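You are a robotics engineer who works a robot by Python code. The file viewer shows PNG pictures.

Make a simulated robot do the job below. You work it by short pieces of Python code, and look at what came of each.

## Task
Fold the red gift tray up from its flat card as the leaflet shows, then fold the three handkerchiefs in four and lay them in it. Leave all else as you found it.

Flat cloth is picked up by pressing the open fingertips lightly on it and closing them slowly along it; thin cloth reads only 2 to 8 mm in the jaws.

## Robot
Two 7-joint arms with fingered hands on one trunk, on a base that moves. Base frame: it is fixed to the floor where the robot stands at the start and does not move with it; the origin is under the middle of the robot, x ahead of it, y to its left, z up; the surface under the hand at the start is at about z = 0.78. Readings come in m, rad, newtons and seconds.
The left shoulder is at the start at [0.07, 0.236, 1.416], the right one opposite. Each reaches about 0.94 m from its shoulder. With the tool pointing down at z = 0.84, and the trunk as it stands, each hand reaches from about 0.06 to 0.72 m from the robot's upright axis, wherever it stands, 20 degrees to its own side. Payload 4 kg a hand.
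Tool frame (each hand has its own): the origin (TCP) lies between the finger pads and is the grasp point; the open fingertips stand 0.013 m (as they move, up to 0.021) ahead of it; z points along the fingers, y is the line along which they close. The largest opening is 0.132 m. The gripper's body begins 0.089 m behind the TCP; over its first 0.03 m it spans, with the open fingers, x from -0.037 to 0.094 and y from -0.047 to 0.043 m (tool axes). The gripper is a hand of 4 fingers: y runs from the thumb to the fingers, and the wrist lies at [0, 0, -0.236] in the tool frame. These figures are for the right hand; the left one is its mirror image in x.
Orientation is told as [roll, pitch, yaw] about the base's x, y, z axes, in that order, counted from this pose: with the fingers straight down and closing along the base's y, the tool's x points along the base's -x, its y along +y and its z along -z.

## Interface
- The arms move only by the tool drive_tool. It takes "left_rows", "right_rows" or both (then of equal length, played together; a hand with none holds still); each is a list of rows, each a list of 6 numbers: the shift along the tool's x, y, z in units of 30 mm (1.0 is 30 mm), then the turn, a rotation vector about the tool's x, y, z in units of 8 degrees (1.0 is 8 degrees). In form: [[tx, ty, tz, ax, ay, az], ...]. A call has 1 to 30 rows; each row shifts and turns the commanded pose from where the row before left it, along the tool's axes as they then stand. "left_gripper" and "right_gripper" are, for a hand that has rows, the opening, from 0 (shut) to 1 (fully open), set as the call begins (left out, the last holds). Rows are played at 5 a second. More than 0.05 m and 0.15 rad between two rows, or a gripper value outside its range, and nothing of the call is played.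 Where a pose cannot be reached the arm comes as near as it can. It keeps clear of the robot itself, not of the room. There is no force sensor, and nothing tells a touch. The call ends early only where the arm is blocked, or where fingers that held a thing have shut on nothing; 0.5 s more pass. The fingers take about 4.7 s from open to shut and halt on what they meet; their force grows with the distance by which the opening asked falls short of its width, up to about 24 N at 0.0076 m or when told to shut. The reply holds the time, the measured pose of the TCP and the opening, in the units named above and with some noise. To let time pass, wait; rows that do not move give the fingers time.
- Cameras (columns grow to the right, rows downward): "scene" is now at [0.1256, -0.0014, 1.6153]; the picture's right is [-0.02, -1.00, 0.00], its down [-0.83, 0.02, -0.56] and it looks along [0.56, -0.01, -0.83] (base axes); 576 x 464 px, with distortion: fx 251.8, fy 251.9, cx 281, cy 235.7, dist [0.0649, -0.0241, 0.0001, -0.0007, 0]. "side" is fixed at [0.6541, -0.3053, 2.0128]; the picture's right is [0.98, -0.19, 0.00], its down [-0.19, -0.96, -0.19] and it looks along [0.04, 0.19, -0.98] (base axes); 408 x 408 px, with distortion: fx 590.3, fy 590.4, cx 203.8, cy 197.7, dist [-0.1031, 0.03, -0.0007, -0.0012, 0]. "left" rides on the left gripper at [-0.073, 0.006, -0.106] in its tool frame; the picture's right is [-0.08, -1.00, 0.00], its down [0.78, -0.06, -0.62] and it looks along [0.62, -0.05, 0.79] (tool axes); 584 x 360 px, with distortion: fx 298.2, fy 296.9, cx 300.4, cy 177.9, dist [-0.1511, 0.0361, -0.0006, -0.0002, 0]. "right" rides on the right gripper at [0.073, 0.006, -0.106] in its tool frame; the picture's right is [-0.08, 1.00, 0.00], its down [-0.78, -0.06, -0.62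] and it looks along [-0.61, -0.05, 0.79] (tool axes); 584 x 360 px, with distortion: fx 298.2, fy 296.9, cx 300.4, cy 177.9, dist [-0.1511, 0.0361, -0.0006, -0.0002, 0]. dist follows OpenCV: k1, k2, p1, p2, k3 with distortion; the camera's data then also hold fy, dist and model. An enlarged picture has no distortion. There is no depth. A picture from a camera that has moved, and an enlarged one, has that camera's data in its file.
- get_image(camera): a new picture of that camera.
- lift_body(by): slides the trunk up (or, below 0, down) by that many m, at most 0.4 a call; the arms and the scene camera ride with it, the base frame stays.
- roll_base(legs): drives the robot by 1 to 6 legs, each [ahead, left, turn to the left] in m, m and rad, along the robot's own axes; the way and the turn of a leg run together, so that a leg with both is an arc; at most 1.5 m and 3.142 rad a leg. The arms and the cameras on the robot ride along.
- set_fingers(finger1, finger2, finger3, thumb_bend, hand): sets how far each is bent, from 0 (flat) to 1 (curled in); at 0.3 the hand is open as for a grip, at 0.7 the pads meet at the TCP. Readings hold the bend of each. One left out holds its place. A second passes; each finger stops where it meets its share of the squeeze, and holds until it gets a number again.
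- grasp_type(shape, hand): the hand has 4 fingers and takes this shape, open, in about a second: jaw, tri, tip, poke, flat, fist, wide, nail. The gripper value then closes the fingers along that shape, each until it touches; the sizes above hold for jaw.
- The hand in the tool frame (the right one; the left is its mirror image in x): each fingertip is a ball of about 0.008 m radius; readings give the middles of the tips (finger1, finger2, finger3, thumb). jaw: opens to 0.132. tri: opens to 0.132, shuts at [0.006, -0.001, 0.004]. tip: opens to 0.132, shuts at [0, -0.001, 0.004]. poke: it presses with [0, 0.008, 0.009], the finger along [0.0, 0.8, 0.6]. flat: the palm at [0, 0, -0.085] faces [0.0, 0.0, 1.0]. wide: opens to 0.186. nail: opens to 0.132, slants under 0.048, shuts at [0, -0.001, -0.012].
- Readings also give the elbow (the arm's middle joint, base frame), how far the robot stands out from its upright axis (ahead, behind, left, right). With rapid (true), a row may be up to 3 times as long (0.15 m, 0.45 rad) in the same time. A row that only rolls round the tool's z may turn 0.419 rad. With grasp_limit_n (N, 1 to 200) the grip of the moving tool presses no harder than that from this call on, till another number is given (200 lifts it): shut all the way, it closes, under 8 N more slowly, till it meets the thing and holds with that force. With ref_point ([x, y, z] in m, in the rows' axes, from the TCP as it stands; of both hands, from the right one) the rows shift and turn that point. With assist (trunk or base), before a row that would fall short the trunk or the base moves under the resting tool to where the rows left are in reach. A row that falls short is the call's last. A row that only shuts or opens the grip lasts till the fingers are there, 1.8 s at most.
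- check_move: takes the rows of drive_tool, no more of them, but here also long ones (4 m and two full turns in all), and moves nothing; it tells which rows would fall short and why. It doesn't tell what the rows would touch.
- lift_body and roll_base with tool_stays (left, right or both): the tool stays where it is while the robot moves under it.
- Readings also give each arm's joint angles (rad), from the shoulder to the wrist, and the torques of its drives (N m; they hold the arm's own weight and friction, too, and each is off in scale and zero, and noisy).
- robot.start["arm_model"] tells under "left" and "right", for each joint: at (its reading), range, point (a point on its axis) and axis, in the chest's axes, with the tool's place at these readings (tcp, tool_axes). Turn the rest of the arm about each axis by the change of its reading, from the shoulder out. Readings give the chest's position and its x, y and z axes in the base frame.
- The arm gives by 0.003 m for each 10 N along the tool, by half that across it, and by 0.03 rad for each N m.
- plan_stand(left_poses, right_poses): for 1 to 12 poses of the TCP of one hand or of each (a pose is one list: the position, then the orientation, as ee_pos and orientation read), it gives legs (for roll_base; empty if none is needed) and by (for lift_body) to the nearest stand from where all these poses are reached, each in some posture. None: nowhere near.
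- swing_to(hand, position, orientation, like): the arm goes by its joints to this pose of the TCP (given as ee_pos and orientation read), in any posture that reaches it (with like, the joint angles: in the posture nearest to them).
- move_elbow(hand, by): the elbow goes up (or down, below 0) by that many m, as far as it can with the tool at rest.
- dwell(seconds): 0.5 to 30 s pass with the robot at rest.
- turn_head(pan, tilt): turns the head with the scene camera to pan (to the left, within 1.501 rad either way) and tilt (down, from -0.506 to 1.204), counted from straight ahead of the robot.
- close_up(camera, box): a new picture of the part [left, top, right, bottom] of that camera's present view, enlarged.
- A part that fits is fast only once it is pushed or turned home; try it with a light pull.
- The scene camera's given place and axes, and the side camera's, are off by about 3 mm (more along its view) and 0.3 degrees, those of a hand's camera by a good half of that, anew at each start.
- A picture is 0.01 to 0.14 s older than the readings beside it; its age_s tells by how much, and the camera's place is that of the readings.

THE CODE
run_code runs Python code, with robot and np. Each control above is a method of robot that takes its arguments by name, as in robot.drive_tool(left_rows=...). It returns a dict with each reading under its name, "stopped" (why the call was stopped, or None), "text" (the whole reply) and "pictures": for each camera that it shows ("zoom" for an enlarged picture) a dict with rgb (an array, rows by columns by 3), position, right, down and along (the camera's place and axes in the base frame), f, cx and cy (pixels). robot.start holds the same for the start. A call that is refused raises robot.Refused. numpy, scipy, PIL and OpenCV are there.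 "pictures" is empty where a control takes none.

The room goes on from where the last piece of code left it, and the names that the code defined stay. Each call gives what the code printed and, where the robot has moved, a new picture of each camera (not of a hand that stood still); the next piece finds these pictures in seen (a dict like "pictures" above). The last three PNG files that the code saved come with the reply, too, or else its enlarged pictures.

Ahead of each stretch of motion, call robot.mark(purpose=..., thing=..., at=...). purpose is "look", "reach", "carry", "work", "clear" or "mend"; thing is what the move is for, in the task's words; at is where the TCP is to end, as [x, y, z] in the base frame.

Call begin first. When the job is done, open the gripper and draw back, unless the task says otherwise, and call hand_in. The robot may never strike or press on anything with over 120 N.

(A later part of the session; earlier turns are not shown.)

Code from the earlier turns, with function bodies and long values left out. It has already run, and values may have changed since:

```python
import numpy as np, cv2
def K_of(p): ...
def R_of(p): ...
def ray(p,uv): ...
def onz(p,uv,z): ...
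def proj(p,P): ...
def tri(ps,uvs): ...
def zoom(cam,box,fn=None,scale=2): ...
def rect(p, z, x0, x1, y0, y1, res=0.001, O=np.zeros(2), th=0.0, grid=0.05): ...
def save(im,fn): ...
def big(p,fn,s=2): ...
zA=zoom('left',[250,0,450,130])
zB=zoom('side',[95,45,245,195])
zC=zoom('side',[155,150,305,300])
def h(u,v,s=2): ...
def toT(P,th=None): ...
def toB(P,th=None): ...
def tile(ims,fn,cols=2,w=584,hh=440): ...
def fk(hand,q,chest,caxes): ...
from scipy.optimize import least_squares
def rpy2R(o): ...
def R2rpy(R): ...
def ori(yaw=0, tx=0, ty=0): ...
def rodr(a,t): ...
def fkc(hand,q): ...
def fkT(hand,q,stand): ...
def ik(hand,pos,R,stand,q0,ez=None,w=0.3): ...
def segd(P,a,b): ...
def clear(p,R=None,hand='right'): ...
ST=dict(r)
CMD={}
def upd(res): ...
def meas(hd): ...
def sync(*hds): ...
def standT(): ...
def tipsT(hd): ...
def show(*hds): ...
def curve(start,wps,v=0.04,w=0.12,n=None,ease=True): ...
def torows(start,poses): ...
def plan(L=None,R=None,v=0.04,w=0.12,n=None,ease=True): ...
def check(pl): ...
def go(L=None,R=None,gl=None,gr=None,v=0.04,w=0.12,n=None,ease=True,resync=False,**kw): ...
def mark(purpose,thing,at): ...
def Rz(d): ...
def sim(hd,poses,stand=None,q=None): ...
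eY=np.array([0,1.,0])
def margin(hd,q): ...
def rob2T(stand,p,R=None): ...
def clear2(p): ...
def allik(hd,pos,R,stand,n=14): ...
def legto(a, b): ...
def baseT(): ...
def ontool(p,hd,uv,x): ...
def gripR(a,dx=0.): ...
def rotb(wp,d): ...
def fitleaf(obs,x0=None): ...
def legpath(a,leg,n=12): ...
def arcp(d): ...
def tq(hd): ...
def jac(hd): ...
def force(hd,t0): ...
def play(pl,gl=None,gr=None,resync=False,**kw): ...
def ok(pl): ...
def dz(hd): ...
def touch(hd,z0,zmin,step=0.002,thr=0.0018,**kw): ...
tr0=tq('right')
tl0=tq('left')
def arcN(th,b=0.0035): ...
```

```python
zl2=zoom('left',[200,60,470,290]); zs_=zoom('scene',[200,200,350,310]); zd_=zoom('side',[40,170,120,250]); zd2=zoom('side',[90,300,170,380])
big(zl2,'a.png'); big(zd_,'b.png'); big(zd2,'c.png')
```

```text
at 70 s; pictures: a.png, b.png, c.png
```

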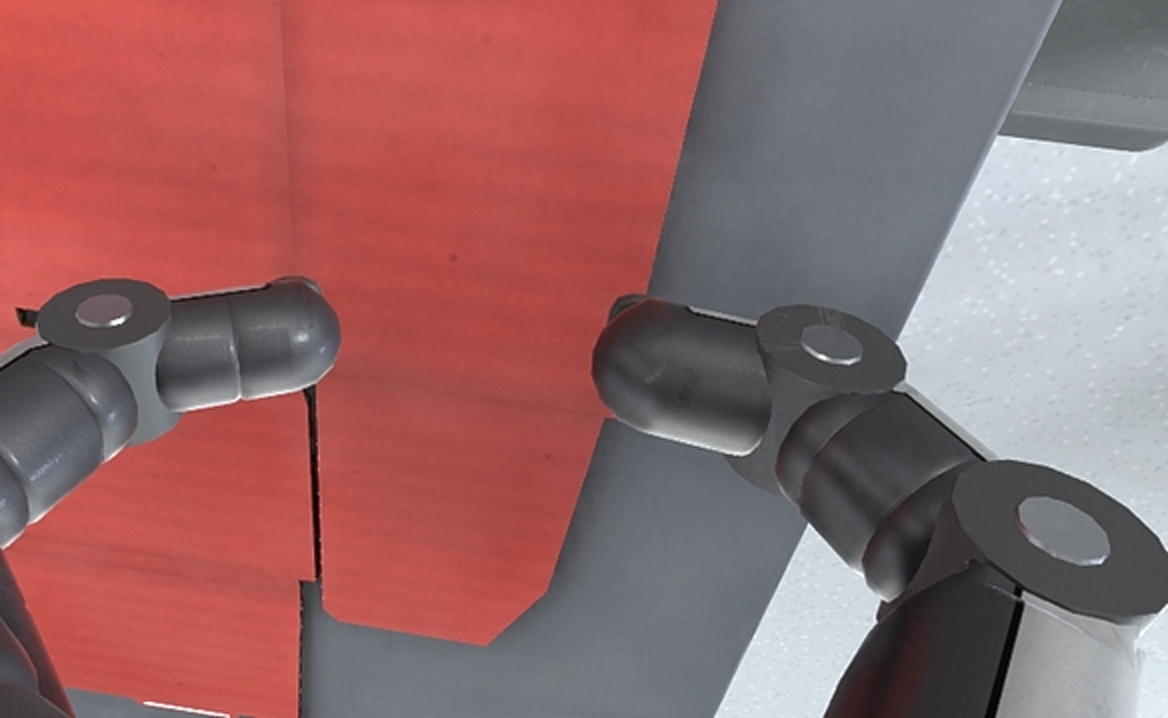

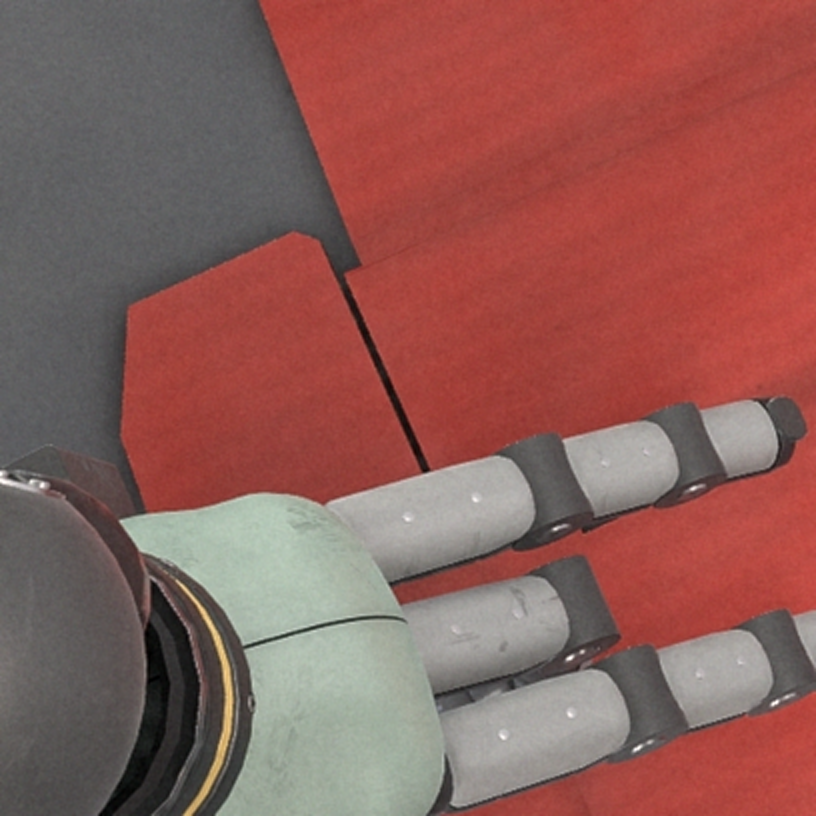

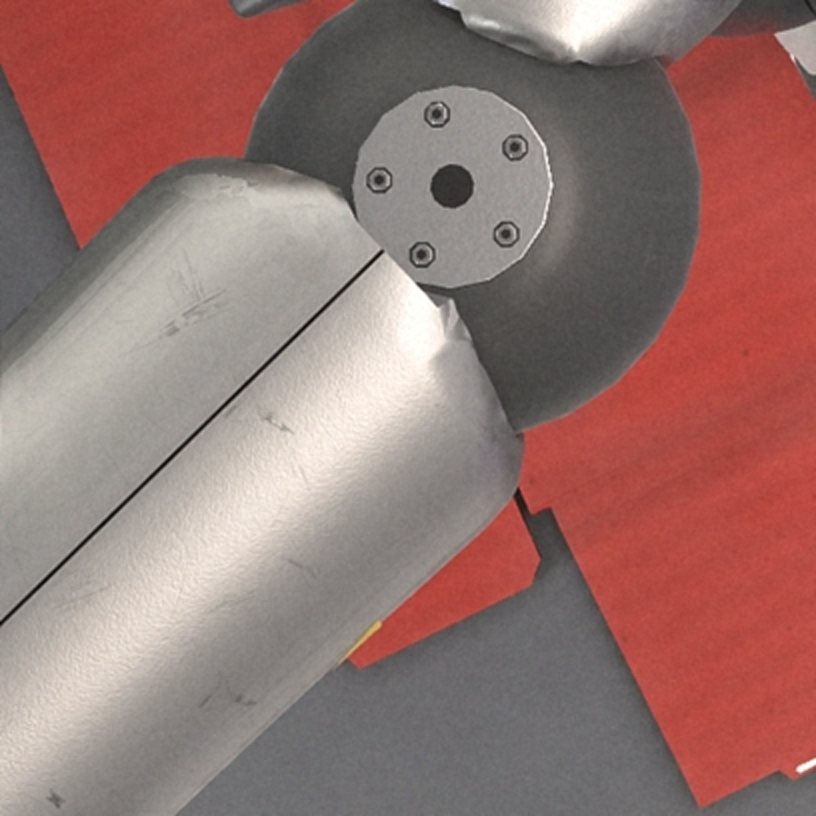

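```python
pB={'innerL_n':(129,210),'innerL_f':(475,58),'earNL_c2':(65,437),'earNL_c1':(67,376),'earNL_i1':(153,339),'earNL_i2':(165,343),'wallNL':(107,567),'earNL_root':(112,565),'notchNL':(243,501),'notchFL':(629,328),'outL_n':(179,360),'stripL_n':(187,357),'outL_f':(560,191),'stripL_f':(550,193),'earFL_i2':(557,161),'earFL_i1':(562,152),'earFL_c1':(641,121),'earFL_c2':(693,156),'wallFL':(767,270),'sNL1':(302,482),'sNL2':(305,490),'sNL3':(380,446),'sNL4':(383,455),'sFL1':(502,391),'sFL4':(583,364),'tabF1':(367,99),'tabF2':(429,71)}
pC={'notchNR':(150,427),'notchFR':(545,240),'wallFR':(684,176),'earFR_c2':(734,305),'earFR_c1':(733,374),'earFR_i1':(648,414),'earFR_i2':(635,410),'innerR_f':(680,554),'innerR_n':(313,729),'outR_n':(222,578),'stripR_n':(233,575),'outR_f':(622,392),'stripR_f':(611,396),'earNR_c1':(135,657),'earNR_c2':(78,614),'earNR_i1':(222,618),'earNR_i2':(227,605),'sNR1':(199,383),'sNR2':(203,393),'sNR4':(283,357),'sFR3':(484,251)}
Q={k:toT(onz(zB,[h(*v)],0.775))[0] for k,v in pB.items()}; Q.update({k:toT(onz(zC,[h(*v)],0.775))[0] for k,v in pC.items()})
c0=np.mean([Q[k] for k in('notchNL','notchFL','notchNR','notchFR')],0); print(c0)
for k in Q: print(k,np.round((Q[k]-c0)[:2]*1000,1),end='; ')
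print()
print(toT(onz(zA,[h(456,372),h(500,363),h(441,5),h(485,5),h(814,331),h(829,207),h(850,205),h(201,400),h(168,314),h(184,319)],0.7765))-c0)
print('tri',toT(tri([zl2,zd_],[h(487,646),h(128,306)])[0]),toT(tri([zl2,zd_],[h(550,590),h(121,436)])[0]),toT(tri([zl2,zd_],[h(318,581),h(344,273)])[0]),toT(tri([zl2,zd_],[h(336,620),h(294,232)])[0]))
```

```text
[ 0.6778 -0.1684  0.775 ]
innerL_n [-78.4 245.8]; innerL_f [ 78.6 245.9]; earNL_c2 [-141.1  167.5]; earNL_c1 [-130.   190.9]; earNL_i1 [-91.9 190.5]; earNL_i2 [-88.2 186.9]; wallNL [-147.5  110.1]; earNL_root [-145.3  110. ]; notchNL [-86.7 112. ]; notchFL [ 86.  111.9]; outL_n [-86.  177.7]; stripL_n [-82.5 177.5]; outL_f [ 85.7 177.7]; stripL_f [ 81.6 178.7]; earFL_i2 [ 90.2 190.1]; earFL_i1 [ 93.7 192.8]; earFL_c1 [129.1 191.3]; earFL_c2 [142.  168.2]; wallFL [148.  110.4]; sNL1 [-61.8 109.1]; sNL2 [-62.1 105.5]; sNL3 [-26.9 109.5]; sNL4 [-27.4 105.5]; sFL1 [ 27.7 109.6]; sFL4 [ 62.5 106. ]; tabF1 [ 30.4 248.5]; tabF2 [ 58.9 248.8]; notchNR [ -86.  -112.5]; notchFR [  86.6 -111.4]; wallFR [ 148.  -111.6]; earFR_c2 [ 142.4 -166.5]; earFR_c1 [ 129.7 -190.9]; earFR_i1 [  92.4 -190.9]; earFR_i2 [  88.6 -187.3]; innerR_f [  79.2 -245.2]; innerR_n [ -78.5 -245.3]; outR_n [ -85.5 -177.9]; stripR_n [ -81.2 -178.7]; outR_f [  87.1 -178.7]; stripR_f [  82.5 -178.3]; earNR_c1 [-128.8 -191.2]; earNR_c2 [-141.8 -166.8]; earNR_i1 [ -92.1 -191.9]; earNR_i2 [ -88.2 -188.2]; sNR1 [ -61.3 -104.9]; sNR2 [ -61.6 -109.2]; sNR4 [ -27.1 -109.6]; sFR3 [  62.9 -105.1]; 
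[[-0.08    0.1868  0.0015]
 [-0.0798  0.177   0.0015]
 [-0.0116  0.1821  0.0015]
 [-0.013   0.1738  0.0015]
 [-0.0846  0.1091  0.0015]
 [-0.0601  0.107   0.0015]
 [-0.0605  0.1027  0.0015]
 [-0.0764  0.2438  0.0015]
 [-0.0574  0.2469  0.0015]
 [-0.059   0.2437  0.0015]]
tri [ 0.3666 -0.1072  0.7807] [ 0.3542 -0.1321  0.7799] [ 0.4105 -0.1199  0.7784] [ 0.4051 -0.108   0.7807]
at 70 s; pictures: none, as the robot has not moved
```

```python
HX,HY=0.0860,0.1120; WH=0.062; OH=0.0650; SW=0.009; IH=0.0595
def card(x,y,yaw,z=0.779,N=0,F=0,eNL=0,eNR=0,eFL=0,eFR=0,L=(0,0,0),R=(0,0,0)):
    """returns dict name->polygon (T frame)"""
    out={}; rad=np.radians
    out['base']=np.array([[-HX,-HY,0],[HX,-HY,0],[HX,HY,0],[-HX,HY,0]])
    for sx in(-1,1):
        for sy in(-1,1):
            out['slot%s%s'%('NF'[sx>0],'RL'[sy>0])]=np.array([[sx*0.0272,sy*0.1052,0],[sx*0.062,sy*0.1052,0],[sx*0.062,sy*0.1094,0],[sx*0.0272,sy*0.1094,0]])
    for nm,sx,a,es in(('N',-1,N,(eNR,eNL)),('F',1,F,(eFR,eFL))):
        u=np.array([sx*np.cos(rad(a)),0,np.sin(rad(a))]); n=np.array([-sx*np.sin(rad(a)),0,np.cos(rad(a))]); o=np.array([sx*HX,0,0]); hy=0.1108
        out[nm]=np.array([o-hy*eY,o+hy*eY,o+hy*eY+WH*u,o-hy*eY+WH*u])
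        for sy,e in zip((-1,1),es):
            v=sy*eY*np.cos(rad(e))+n*np.sin(rad(e)); oo=o+sy*hy*eY
            out['e'+nm+'RL'[sy>0]]=np.array([oo+u*a_+v*b_ for a_,b_ in[(0.0022,0),(0.0022,0.0765),(0.006,0.0802),(0.0433,0.0802),(0.0558,0.0562),(0.0595,0)]])
    for nm,sy,an in(('L',1,L),('R',-1,R)):
        o=np.array([0,sy*HY,0.]);t=0;ex=np.array([1.,0,0])
        for k,(a,l,w0,w1) in enumerate(zip(an,(OH,SW,IH),(0.086,0.082,0.0815),(0.086,0.0815,0.0787))):
            t+=rad(a); u=np.array([0,sy*np.cos(t),np.sin(t)])
            out[nm+'osi'[k]]=np.array([o-w0*ex,o+w0*ex,o+l*u+w1*ex,o+l*u-w1*ex]); o=o+l*u
        for sx in(-1,1): out['tab'+'NF'[sx>0]+nm]=np.array([o+sx*0.0285*ex,o+sx*0.0605*ex,o+sx*0.059*ex+0.0033*u,o+sx*0.030*ex+0.0033*u])
    Z=Rz(yaw); return {k:v@Z.T+np.array([x,y,z]) for k,v in out.items()}
def overlay(p,cs,s=2,off=(0,0,0)):
    im=cv2.resize(p['rgb'],None,fx=s,fy=s,interpolation=cv2.INTER_CUBIC)
    for k,P in card(**cs).items():
        P=P+np.array(off); Pd=np.concatenate([np.linspace(P[i],P[(i+1)%len(P)],6) for i in range(len(P))])
        B=toB(Pd)
        if (((B-p['position'])@np.array(p['along']))<0.02).any(): continue
        uv=(proj(p,B)+0.5)*s-0.5
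        if np.abs(uv).max()<2e4: cv2.polylines(im,[np.round(uv*8).astype('i4')],True,(0,255,255) if k[0] in 'eLR' else (255,255,0),1,cv2.LINE_AA,3)
    return im
def setp(cs,keys,x):
    c={k:(list(v) if isinstance(v,(tuple,list)) else v) for k,v in cs.items()}
    for k,v in zip(keys,x):
        if k[-1].isdigit(): c.setdefault(k[0],[0,0,0]); c[k[0]][int(k[1])]=float(v)
        else: c[k]=float(v)
    return c
def getp(cs,k): return cs.get(k[0],(0,0,0))[int(k[1])] if k[-1].isdigit() else cs.get(k,0.779 if k=='z' else 0)
def fitcard(cs,keys,obs,offs={}):
    def f(x):
        M=card(**setp(cs,keys,x)); e=[]
        for p,nm,i,uv in obs:
            P=toB(M[nm][i]+np.array(offs.get(id(p),(0,0,0)))); d=(P-p['position'])@np.array(p['along'])
            e+=list((proj(p,P)[0]-np.array(uv))*d/p['f']*1000)
        return np.array(e)
    s=least_squares(f,[getp(cs,k) for k in keys],x_scale=[0.001 if k in 'xyz' else 1 for k in keys])
    c=setp(cs,keys,s.x); print({k:np.round(v,4) for k,v in c.items()},'res mm',np.round(s.fun,1)); return c
CS=dict(x=0.493,y=-0.3,yaw=0.,z=0.779)
CSs=fitcard(CS,['x','y','yaw','z'],[(zs_,'Li',2,h(97,240)),(zs_,'Li',3,h(55,543)),(zs_,'F',2,h(379,122)),(zs_,'eFL',3,h(217,151)),(zs_,'slotNR',1,h(823,506)),(zs_,'slotFL',2,h(370,270)),(zs_,'Ro',3,h(988,555))])
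CSl=fitcard(CS,['x','y','z','N'],[(zl2,'Lo',3,h(318,581)),(zl2,'eNL',3,h(487,646)),(zl2,'eNL',4,h(550,590)),(zl2,'eNL',2,h(336,620)),(zl2,'eNL',5,h(602,421)),(zl2,'tabNL',2,h(229,716)),(zl2,'tabNL',3,h(143,704))])
save(overlay(zs_,CSs),'a.png'); save(overlay(zl2,CSl),'b.png')
```

```text
{'x': np.float64(0.4951), 'y': np.float64(-0.3021), 'yaw': np.float64(0.304), 'z': np.float64(0.7727)} res mm [-0.3  0.2  0.1  0.  -0.4 -0.9 -0.1  0.6  0.8  0.2  0.8 -0.2 -1.   0.2]
{'x': np.float64(0.4977), 'y': np.float64(-0.3002), 'yaw': np.float64(0.0), 'z': np.float64(0.7799), 'N': np.float64(2.1568)} res mm [-0.6 -0.4 -0.7 -0.3 -1.   1.   1.1 -0.4  0.2 -1.   1.7  0.9 -0.8  0.1]
at 70 s; pictures: a.png, b.png
```

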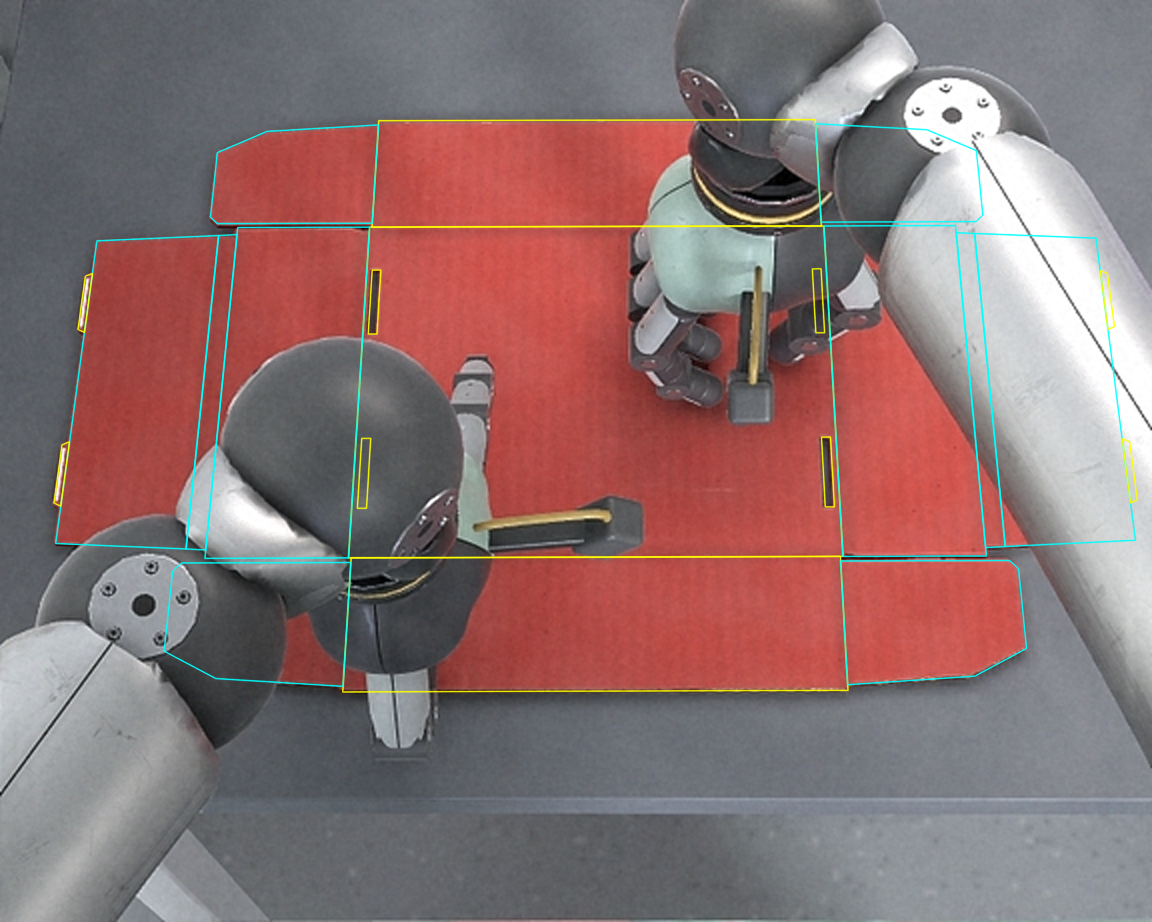

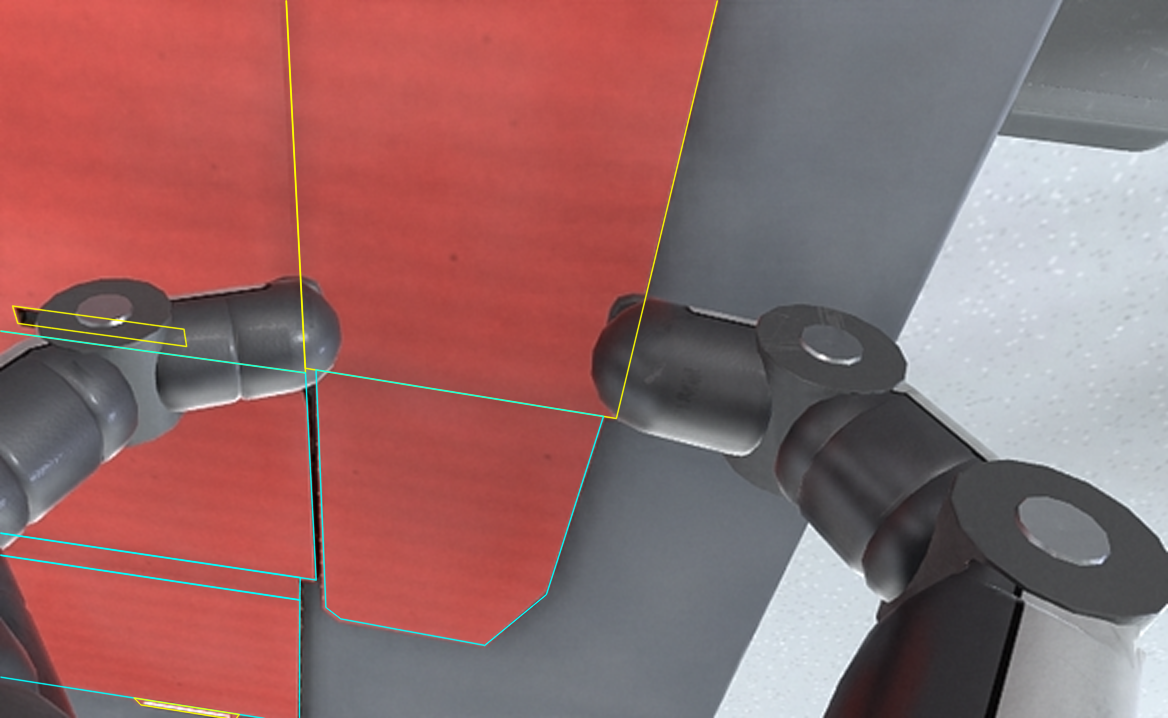

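```python
mark('mend','red gift tray',(0.375,-0.226,0.777))
go(L=[((0.363,-0.226,0.795),None),((0.362,-0.226,0.782),None)],R=[((0.505,-0.368,0.80),None),((0.505,-0.362,0.798),None)],gr=1.0,n=10); show()
tr0=tq('right'); tl0=tq('left')
go(L=[((0.362,-0.226,0.7765),None)],R=[((0.505,-0.362,0.7845),None)],n=3); show()
print(force('right',tr0),force('left',tl0))
go(L=[((0.376,-0.226,0.7765),None)],n=4); show('left'); print(force('left',tl0), ST['left_fingertips'])
zl2=zoom('left',[270,110,400,200]); save(overlay(zl2,CSl),'a.png')
```

```text
t 72.8 stopped None stand [-0.004 -0.315  1.417 -0.001]
left T [ 0.3619 -0.2283  0.7827] d [-0.1 -2.3  0.7] dR [-0.   0.2  0. ] z [ 0.12  0.   -0.99] y [0.99 0.   0.12] w 0.0351 nail
   q [-0.14  0.2  -0.56  1.74 -0.16 -1.4   0.75] tq [ 3.39 -1.21  1.31 12.22  0.15  0.23 -0.04] elb [ 0.04 -0.03  1.07]
right T [ 0.5058 -0.3617  0.7985] d [0.8 0.3 0.5] dR [ 0.1  0.2 -0.2] z [-0.  0. -1.] y [0. 1. 0.] w 0.1314 jaw
   q [ 0.28 -0.08 -0.35  1.21 -0.4  -1.49 -0.81] tq [13.96 -5.62  0.04  7.84  0.12  0.05  0.04] elb [ 0.19 -0.51  1.09]
t 73.7 stopped None stand [-0.006 -0.315  1.417 -0.001]
left T [ 0.3618 -0.2279  0.7789] d [-0.2 -1.9  2.4] dR [-0.1  0.2  0. ] z [ 0.12 -0.   -0.99] y [0.99 0.   0.12] w 0.0354 nail
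   q [-0.14  0.2  -0.56  1.72 -0.16 -1.39  0.75] tq [ 3.55 -1.47  1.53 10.25 -0.09  0.25 -0.24] elb [ 0.04 -0.03  1.07]
right T [ 0.5067 -0.3617  0.7895] d [1.7 0.3 5. ] dR [ 0.1 -0.  -0.2] z [ 0.  0. -1.] y [0. 1. 0.] w 0.1314 jaw
   q [ 0.3  -0.07 -0.37  1.16 -0.39 -1.46 -0.81] tq [10.27 -3.63  0.44  4.4   0.07  0.3  -0.04] elb [ 0.19 -0.51  1.1 ]
[-1.5144  0.0555 10.6055] [-1.3839  0.6434  4.6446]
t 75.0 stopped None stand [-0.007 -0.315  1.417 -0.001]
left T [ 0.374  -0.2277  0.7796] d [-2.  -1.7  3.1] dR [-0.   0.6  0. ] z [ 0.11  0.   -0.99] y [0.99 0.   0.11] w 0.0374 nail
   q [-0.12  0.17 -0.53  1.69 -0.18 -1.4   0.73] tq [ 4.18 -1.42  2.82  9.03  0.31  1.09 -0.2 ] elb [ 0.05 -0.04  1.07]
[-6.2552  1.3261 11.2101] [[-0.0222, 0.103, -0.013], [0.0, 0.0258, -0.0108], [0.0233, 0.1025, -0.0128], [-0.0005, -0.0303, -0.0126]]
at 75 s; pictures: scene, right, left, side, a.png
```

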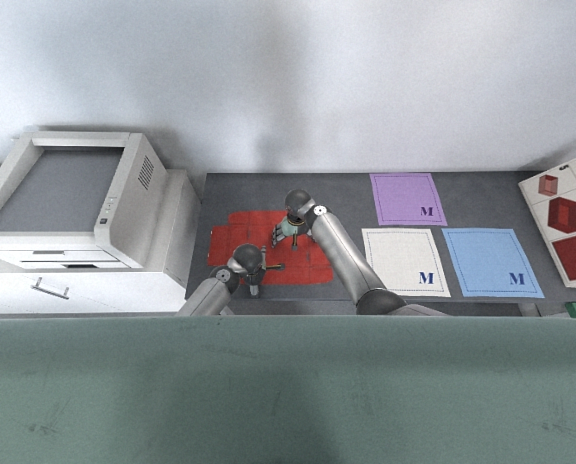

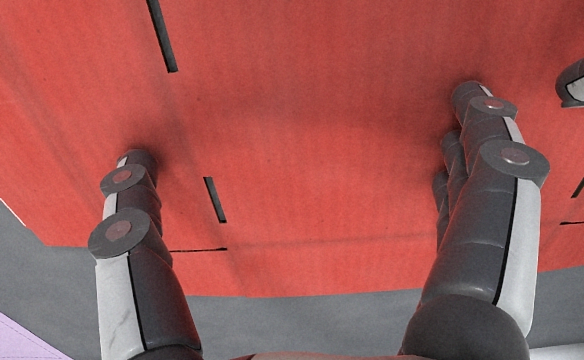

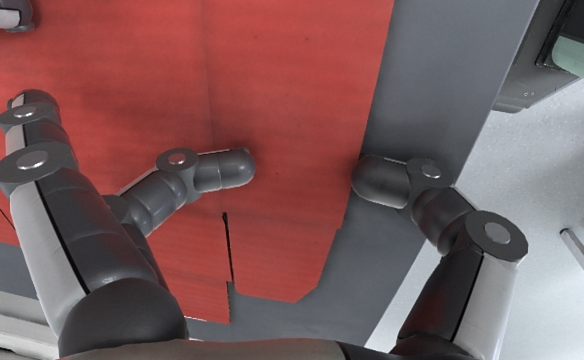

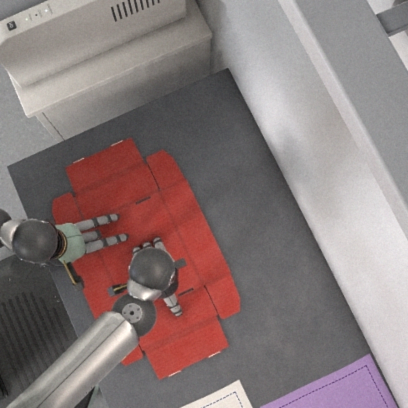

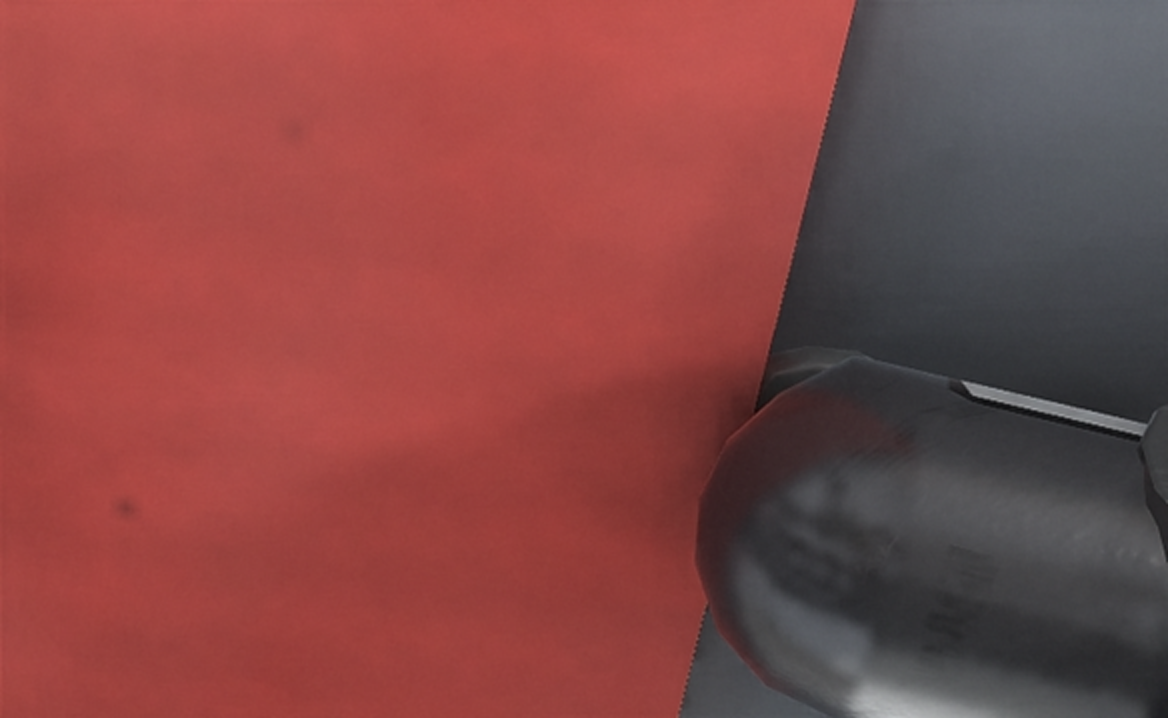

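```python
def arcN(th,r=0.0564): 
    t=np.radians(th); return (0.4324-r*np.cos(t),-0.226,0.7785+r*np.sin(t))
mark('work','red gift tray',arcN(40))
go(L=[(arcN(a),None) for a in (2,8,16,24,32,40)],n=8); show('left'); print(force('left',tl0), ST['left_fingertips'])
zl2=zoom('left',[200,60,470,290]); save(overlay(zl2,dict(CSl,N=40)),'a.png')
zs_=zoom('scene',[200,200,350,310]); save(overlay(zs_,dict(CSs,N=40)),'b.png')
```

```text
t 77.1 stopped None stand [-0.005 -0.315  1.417 -0.001]
left T [ 0.3893 -0.2279  0.8153] d [ 0.1 -1.9  0.5] dR [-0.   0.1  0. ] z [ 0.12  0.   -0.99] y [0.99 0.   0.12] w 0.0348 nail
   q [-0.11  0.14 -0.48  1.77 -0.2  -1.5   0.7 ] tq [ 4.32 -1.61  1.31 12.26  0.06  0.23 -0.07] elb [ 0.05 -0.05  1.07]
[-0.3975  0.1794 -0.8001] [[-0.0222, 0.103, -0.013], [0.0, 0.0258, -0.0108], [0.0233, 0.1025, -0.0128], [0.0002, -0.0271, -0.0116]]
at 77 s; pictures: scene, left, side, a.png, b.png
```

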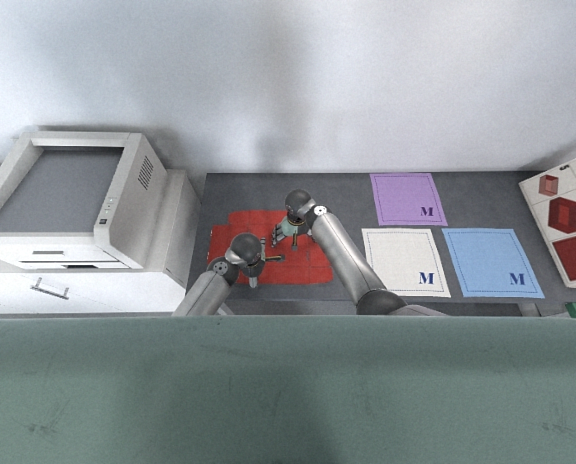

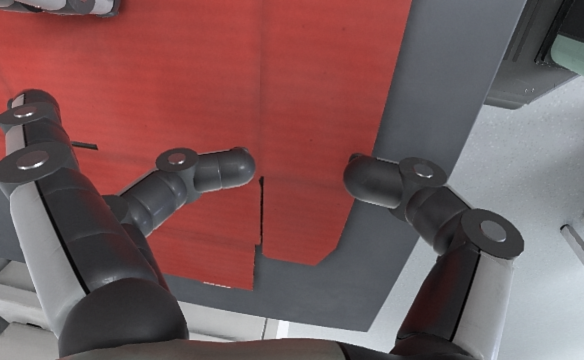

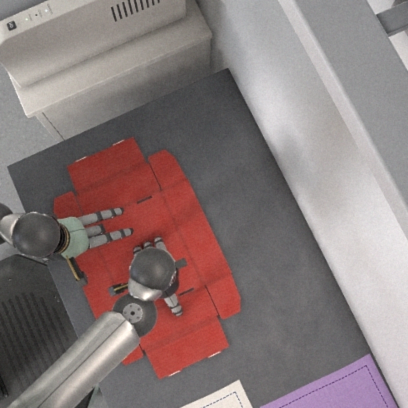

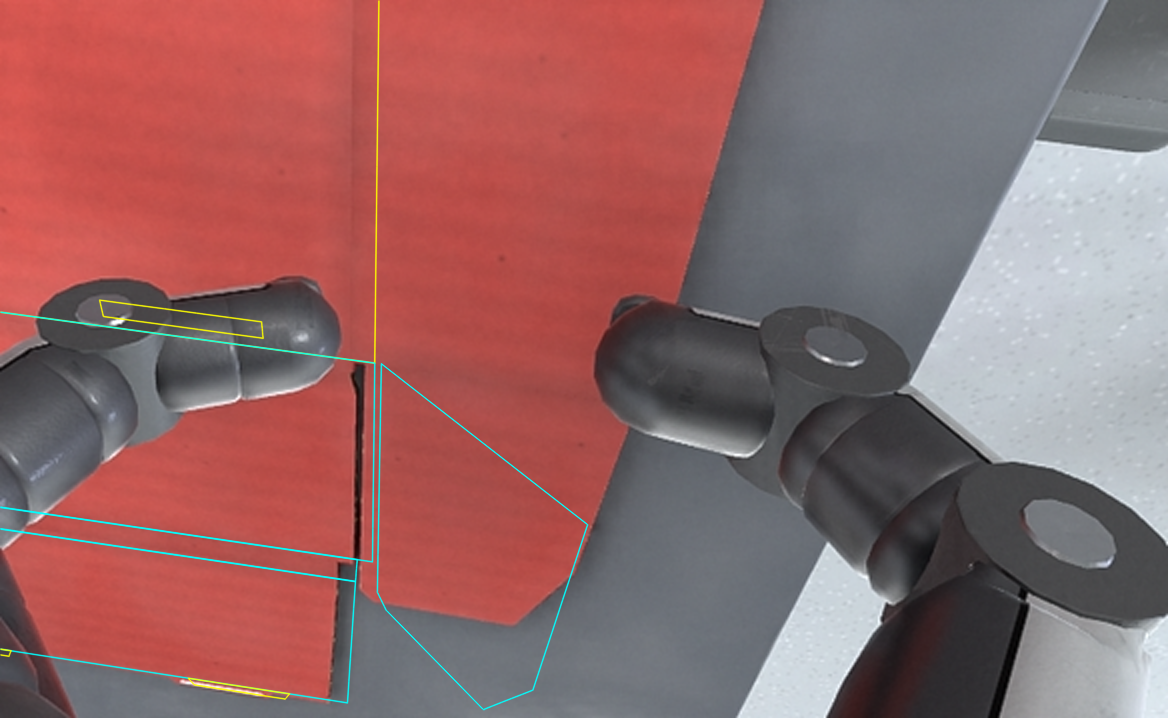

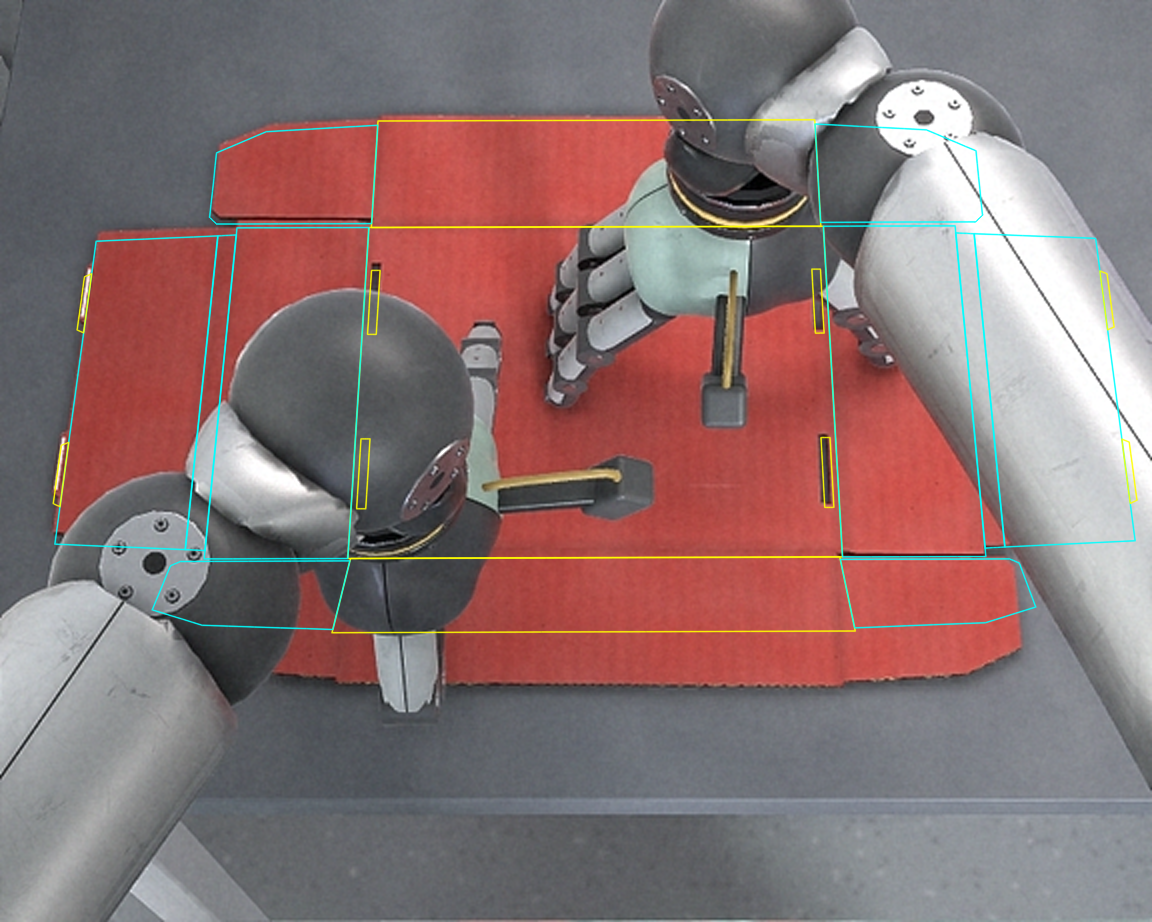

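```python
CSl=fitcard(CSl,['x','y','z','N','yaw'],[(zl2,'Lo',3,h(357,563)),(zl2,'eNL',3,h(514,626)),(zl2,'eNL',4,h(573,575)),(zl2,'eNL',2,h(373,601)),(zl2,'Li',3,h(329,698)),(zl2,'tabNL',2,h(263,694)),(zl2,'tabNL',3,h(180,682))])
CSs=fitcard(CSs,['x','y','yaw'],[(zs_,'Li',2,h(99,232)),(zs_,'Li',3,h(56,534)),(zs_,'F',2,h(381,116)),(zs_,'eFL',3,h(220,143)),(zs_,'slotNR',1,h(823,504)),(zs_,'slotFL',2,h(372,263)),(zs_,'Ro',3,h(988,554))])
bT=np.array([0,-0.0272,-0.0122])
def at(B,R,b): return (np.array(B,float)-R@b,R)
Rl=ori(-90,-35)
pl=plan(L=[at((0.30,-0.226,0.825),ori(-90,-22),bT),at((0.243,-0.226,0.80),Rl,bT)],R=[((0.505-0.088,-0.362,0.7855),ori(0.5))],n=9)
full=plan(L=[at((0.30,-0.226,0.825),ori(-90,-22),bT),at((0.243,-0.226,0.80),Rl,bT),at((0.246,-0.226,0.767),Rl,bT),at((0.275,-0.226,0.767),Rl,bT),at((0.28,-0.226,0.81),ori(-90,-25),bT),at((0.335,-0.226,0.83),ori(-90,-10),bT)],R=[((0.505-0.088,-0.362,0.7855),ori(0.5))])
print(ok(pl),ok(full))
```

```text
{'x': np.float64(0.498), 'y': np.float64(-0.2986), 'yaw': np.float64(-1.4276), 'z': np.float64(0.7781), 'N': np.float64(1.2643)} res mm [-0.3 -0.1 -0.7 -0.4 -0.   0.4  0.9 -0.4 -0.2  0.7  1.2  0.5 -0.9 -0.5]
{'x': np.float64(0.4978), 'y': np.float64(-0.3027), 'yaw': np.float64(-0.1887), 'z': np.float64(0.7727)} res mm [ 0.1  0.2 -0.3 -0.1  0.3 -0.7  0.1  1.1  0.5 -0.3  0.8  0.2 -1.5 -0.2]
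True True
at 77 s; pictures: scene, side
```

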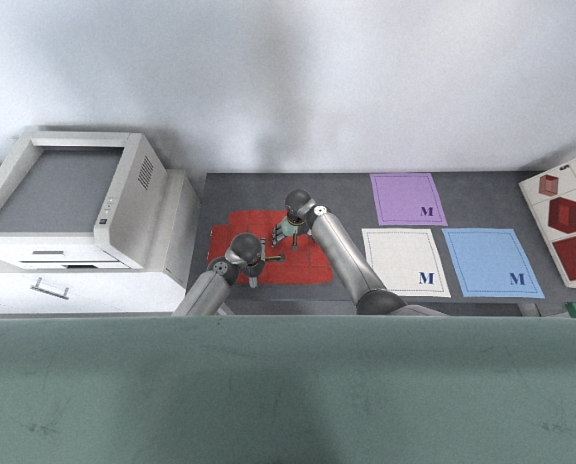

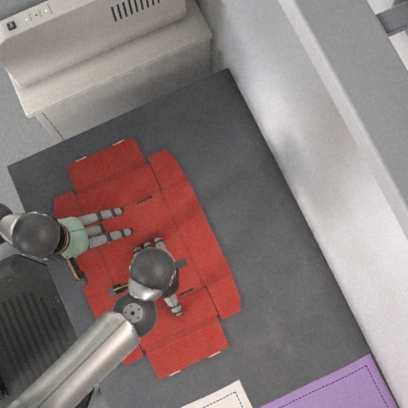

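```python
mark('mend','red gift tray',at((0.243,-0.226,0.80),Rl,bT)[0])
play(pl); show(); print(tipsT('left'))
CSl=dict(CSl,x=CSl['x']-0.087,yaw=0.,N=1); CSs=dict(CSs,x=CSs['x']-0.087,yaw=0.2,N=1)
zl2=zoom('left',[0,0,584,360]); save(overlay(zl2,CSl),'a.png')
zs_=zoom('scene',[200,210,350,320]); save(overlay(zs_,CSs),'b.png')
```

```text
t 79.5 stopped None stand [-0.005 -0.315  1.416 -0.001]
left T [ 0.2747 -0.228   0.8045] d [ 2.4 -2.  -1.1] dR [-0.3  0.2 -0.2] z [ 0.57 -0.01 -0.82] y [0.82 0.   0.57] w 0.0348 nail
   q [ 0.74  0.27 -2.57  1.82  1.47 -1.41  1.06] tq [ 5.03 -0.57  3.86  7.71  0.67  0.27 -0.17] elb [ 0.27 -0.    1.15]
right T [ 0.4209 -0.3608  0.7905] d [3.9 1.2 5. ] dR [ 0.1 -0.2 -0.1] z [ 0.  0. -1.] y [-0.01  1.    0.  ] w 0.1317 jaw
   q [ 0.06 -0.01 -0.43  1.48 -0.41 -1.52 -0.74] tq [ 3.75 -3.55 -0.27  3.59 -0.21 -0.42  0.  ] elb [ 0.11 -0.54  1.07]
[[ 0.3518 -0.2501  0.874 ]
 [ 0.2897 -0.2279  0.8281]
 [ 0.3516 -0.2046  0.8734]
 [ 0.2458 -0.2278  0.7986]]
at 80 s; pictures: scene, right, left, side, a.png, b.png
```

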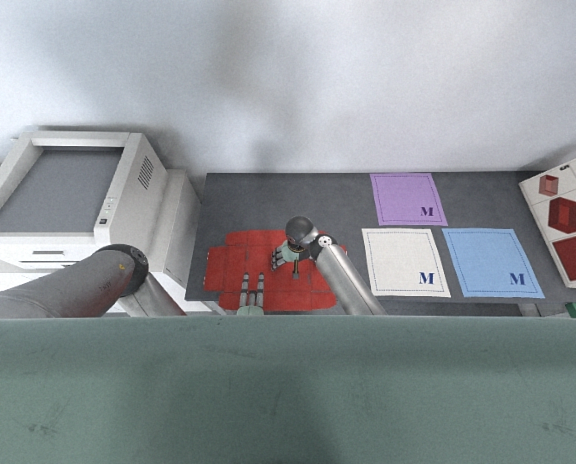

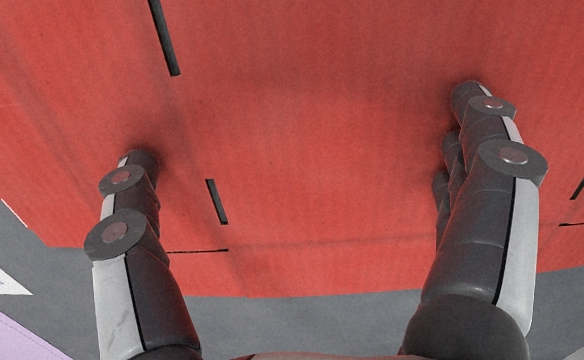

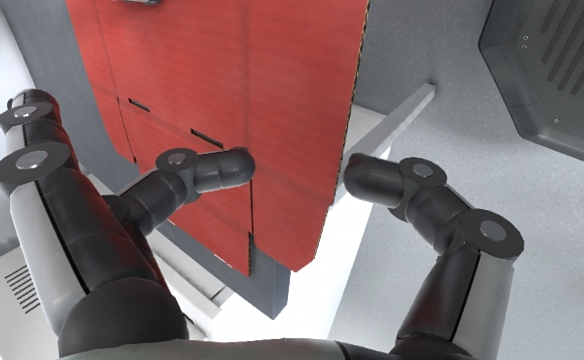

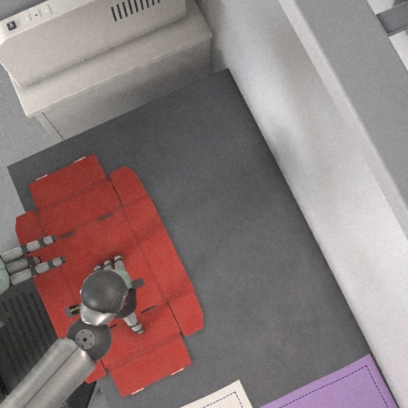

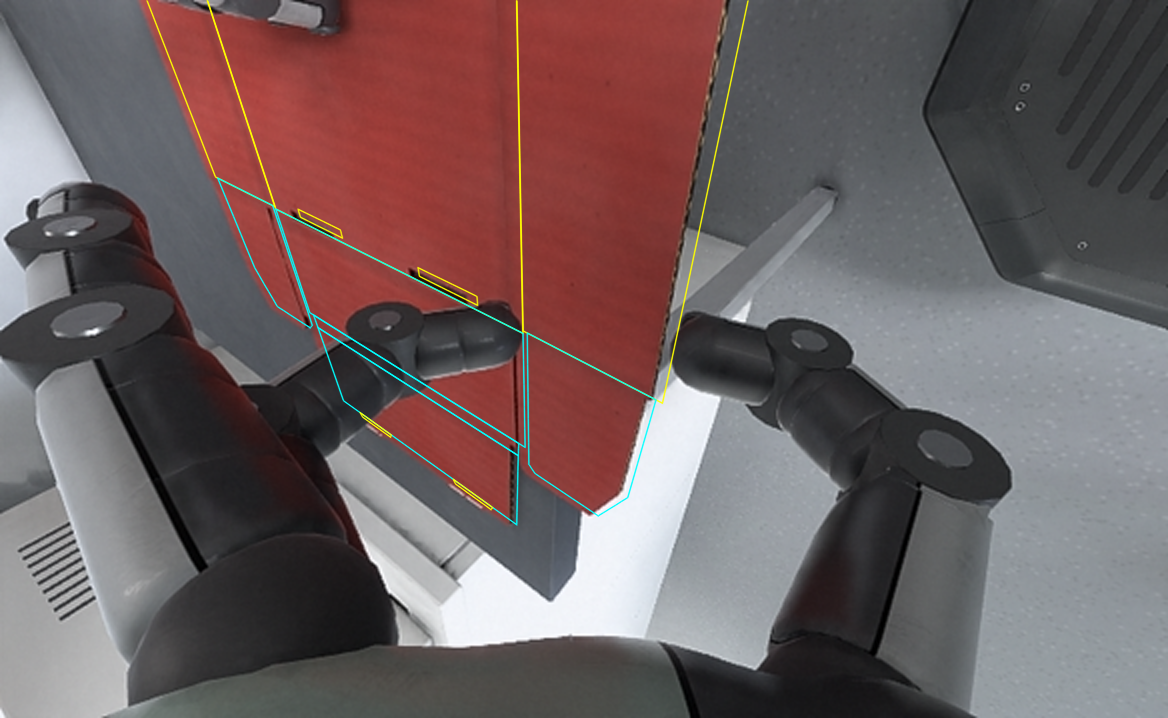

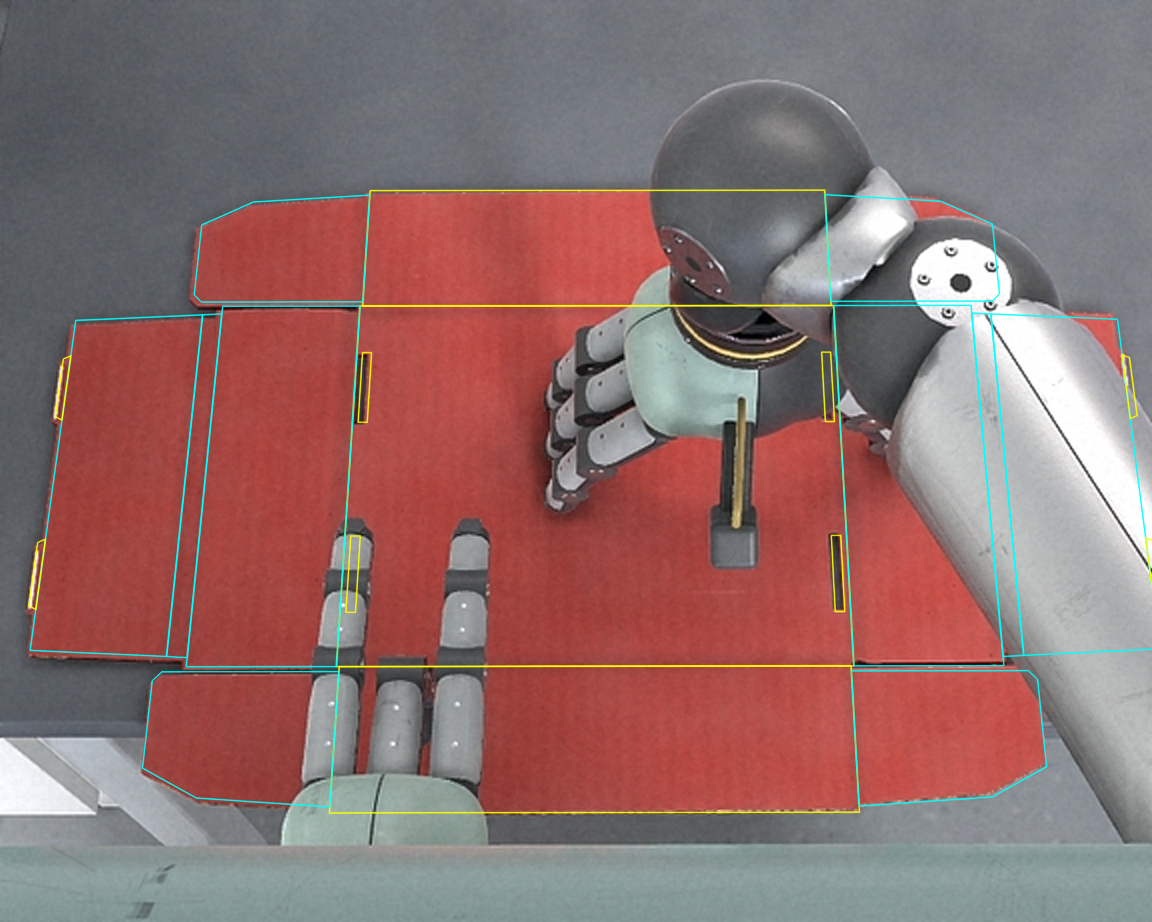

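```python
def arcB(th,C=(0.328,0.779),rho=0.049,d=0.012,y=-0.226):
    t=np.radians(th); return (C[0]-rho*np.cos(t)-d*np.sin(t),y,C[1]+rho*np.sin(t)-d*np.cos(t))
wp=[at((0.243,-0.226,0.775),Rl,bT),at((0.25,-0.226,0.764),Rl,bT),at((0.277,-0.226,0.764),Rl,bT)]
wp+=[at(arcB(a),ori(-90,-l),bT) for a,l in[(10,35),(25,33),(40,30),(55,27)]]
pl=plan(L=wp,v=0.009,w=0.06); print(len(pl['left']))
if ok(pl):
    mark('work','red gift tray',wp[-1][0])
    play(pl); show(); print(tipsT('left'))
    zl2=zoom('left',[0,0,584,360]); save(overlay(zl2,dict(CSl,x=0.414,N=55)),'a.png')
    zs_=zoom('scene',[200,210,350,320]); save(overlay(zs_,dict(CSs,N=55)),'b.png')
```

```text
14
t 82.9 stopped None stand [-0.006 -0.314  1.416 -0.001]
left T [ 0.3196 -0.2264  0.8131] d [-0.3 -0.4 -0.6] dR [ 0.3 -0.4 -0.3] z [ 0.46  0.   -0.89] y [ 0.89 -0.01  0.46] w 0.0365 nail
   q [ 0.45  0.63 -1.8   1.94  0.6  -1.29  1.17] tq [ 6.96  0.87  8.72 12.3   1.16  1.05 -0.04] elb [0.19 0.1  1.14]
right T [ 0.4211 -0.3604  0.7922] d [4.1 1.6 6.7] dR [ 0.3 -0.1 -0.3] z [ 0.    0.01 -1.  ] y [-0.  1.  0.] w 0.1308 jaw
   q [ 0.06 -0.01 -0.42  1.48 -0.41 -1.53 -0.75] tq [ 2.54 -1.98 -1.11  2.58 -0.18 -0.35 -0.07] elb [ 0.11 -0.53  1.07]
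[[ 0.4049 -0.2494  0.872 ]
 [ 0.3375 -0.2267  0.8346]
 [ 0.4048 -0.2039  0.8718]
 [ 0.2886 -0.2266  0.8103]]
at 83 s; pictures: scene, left, side, a.png, b.png
```

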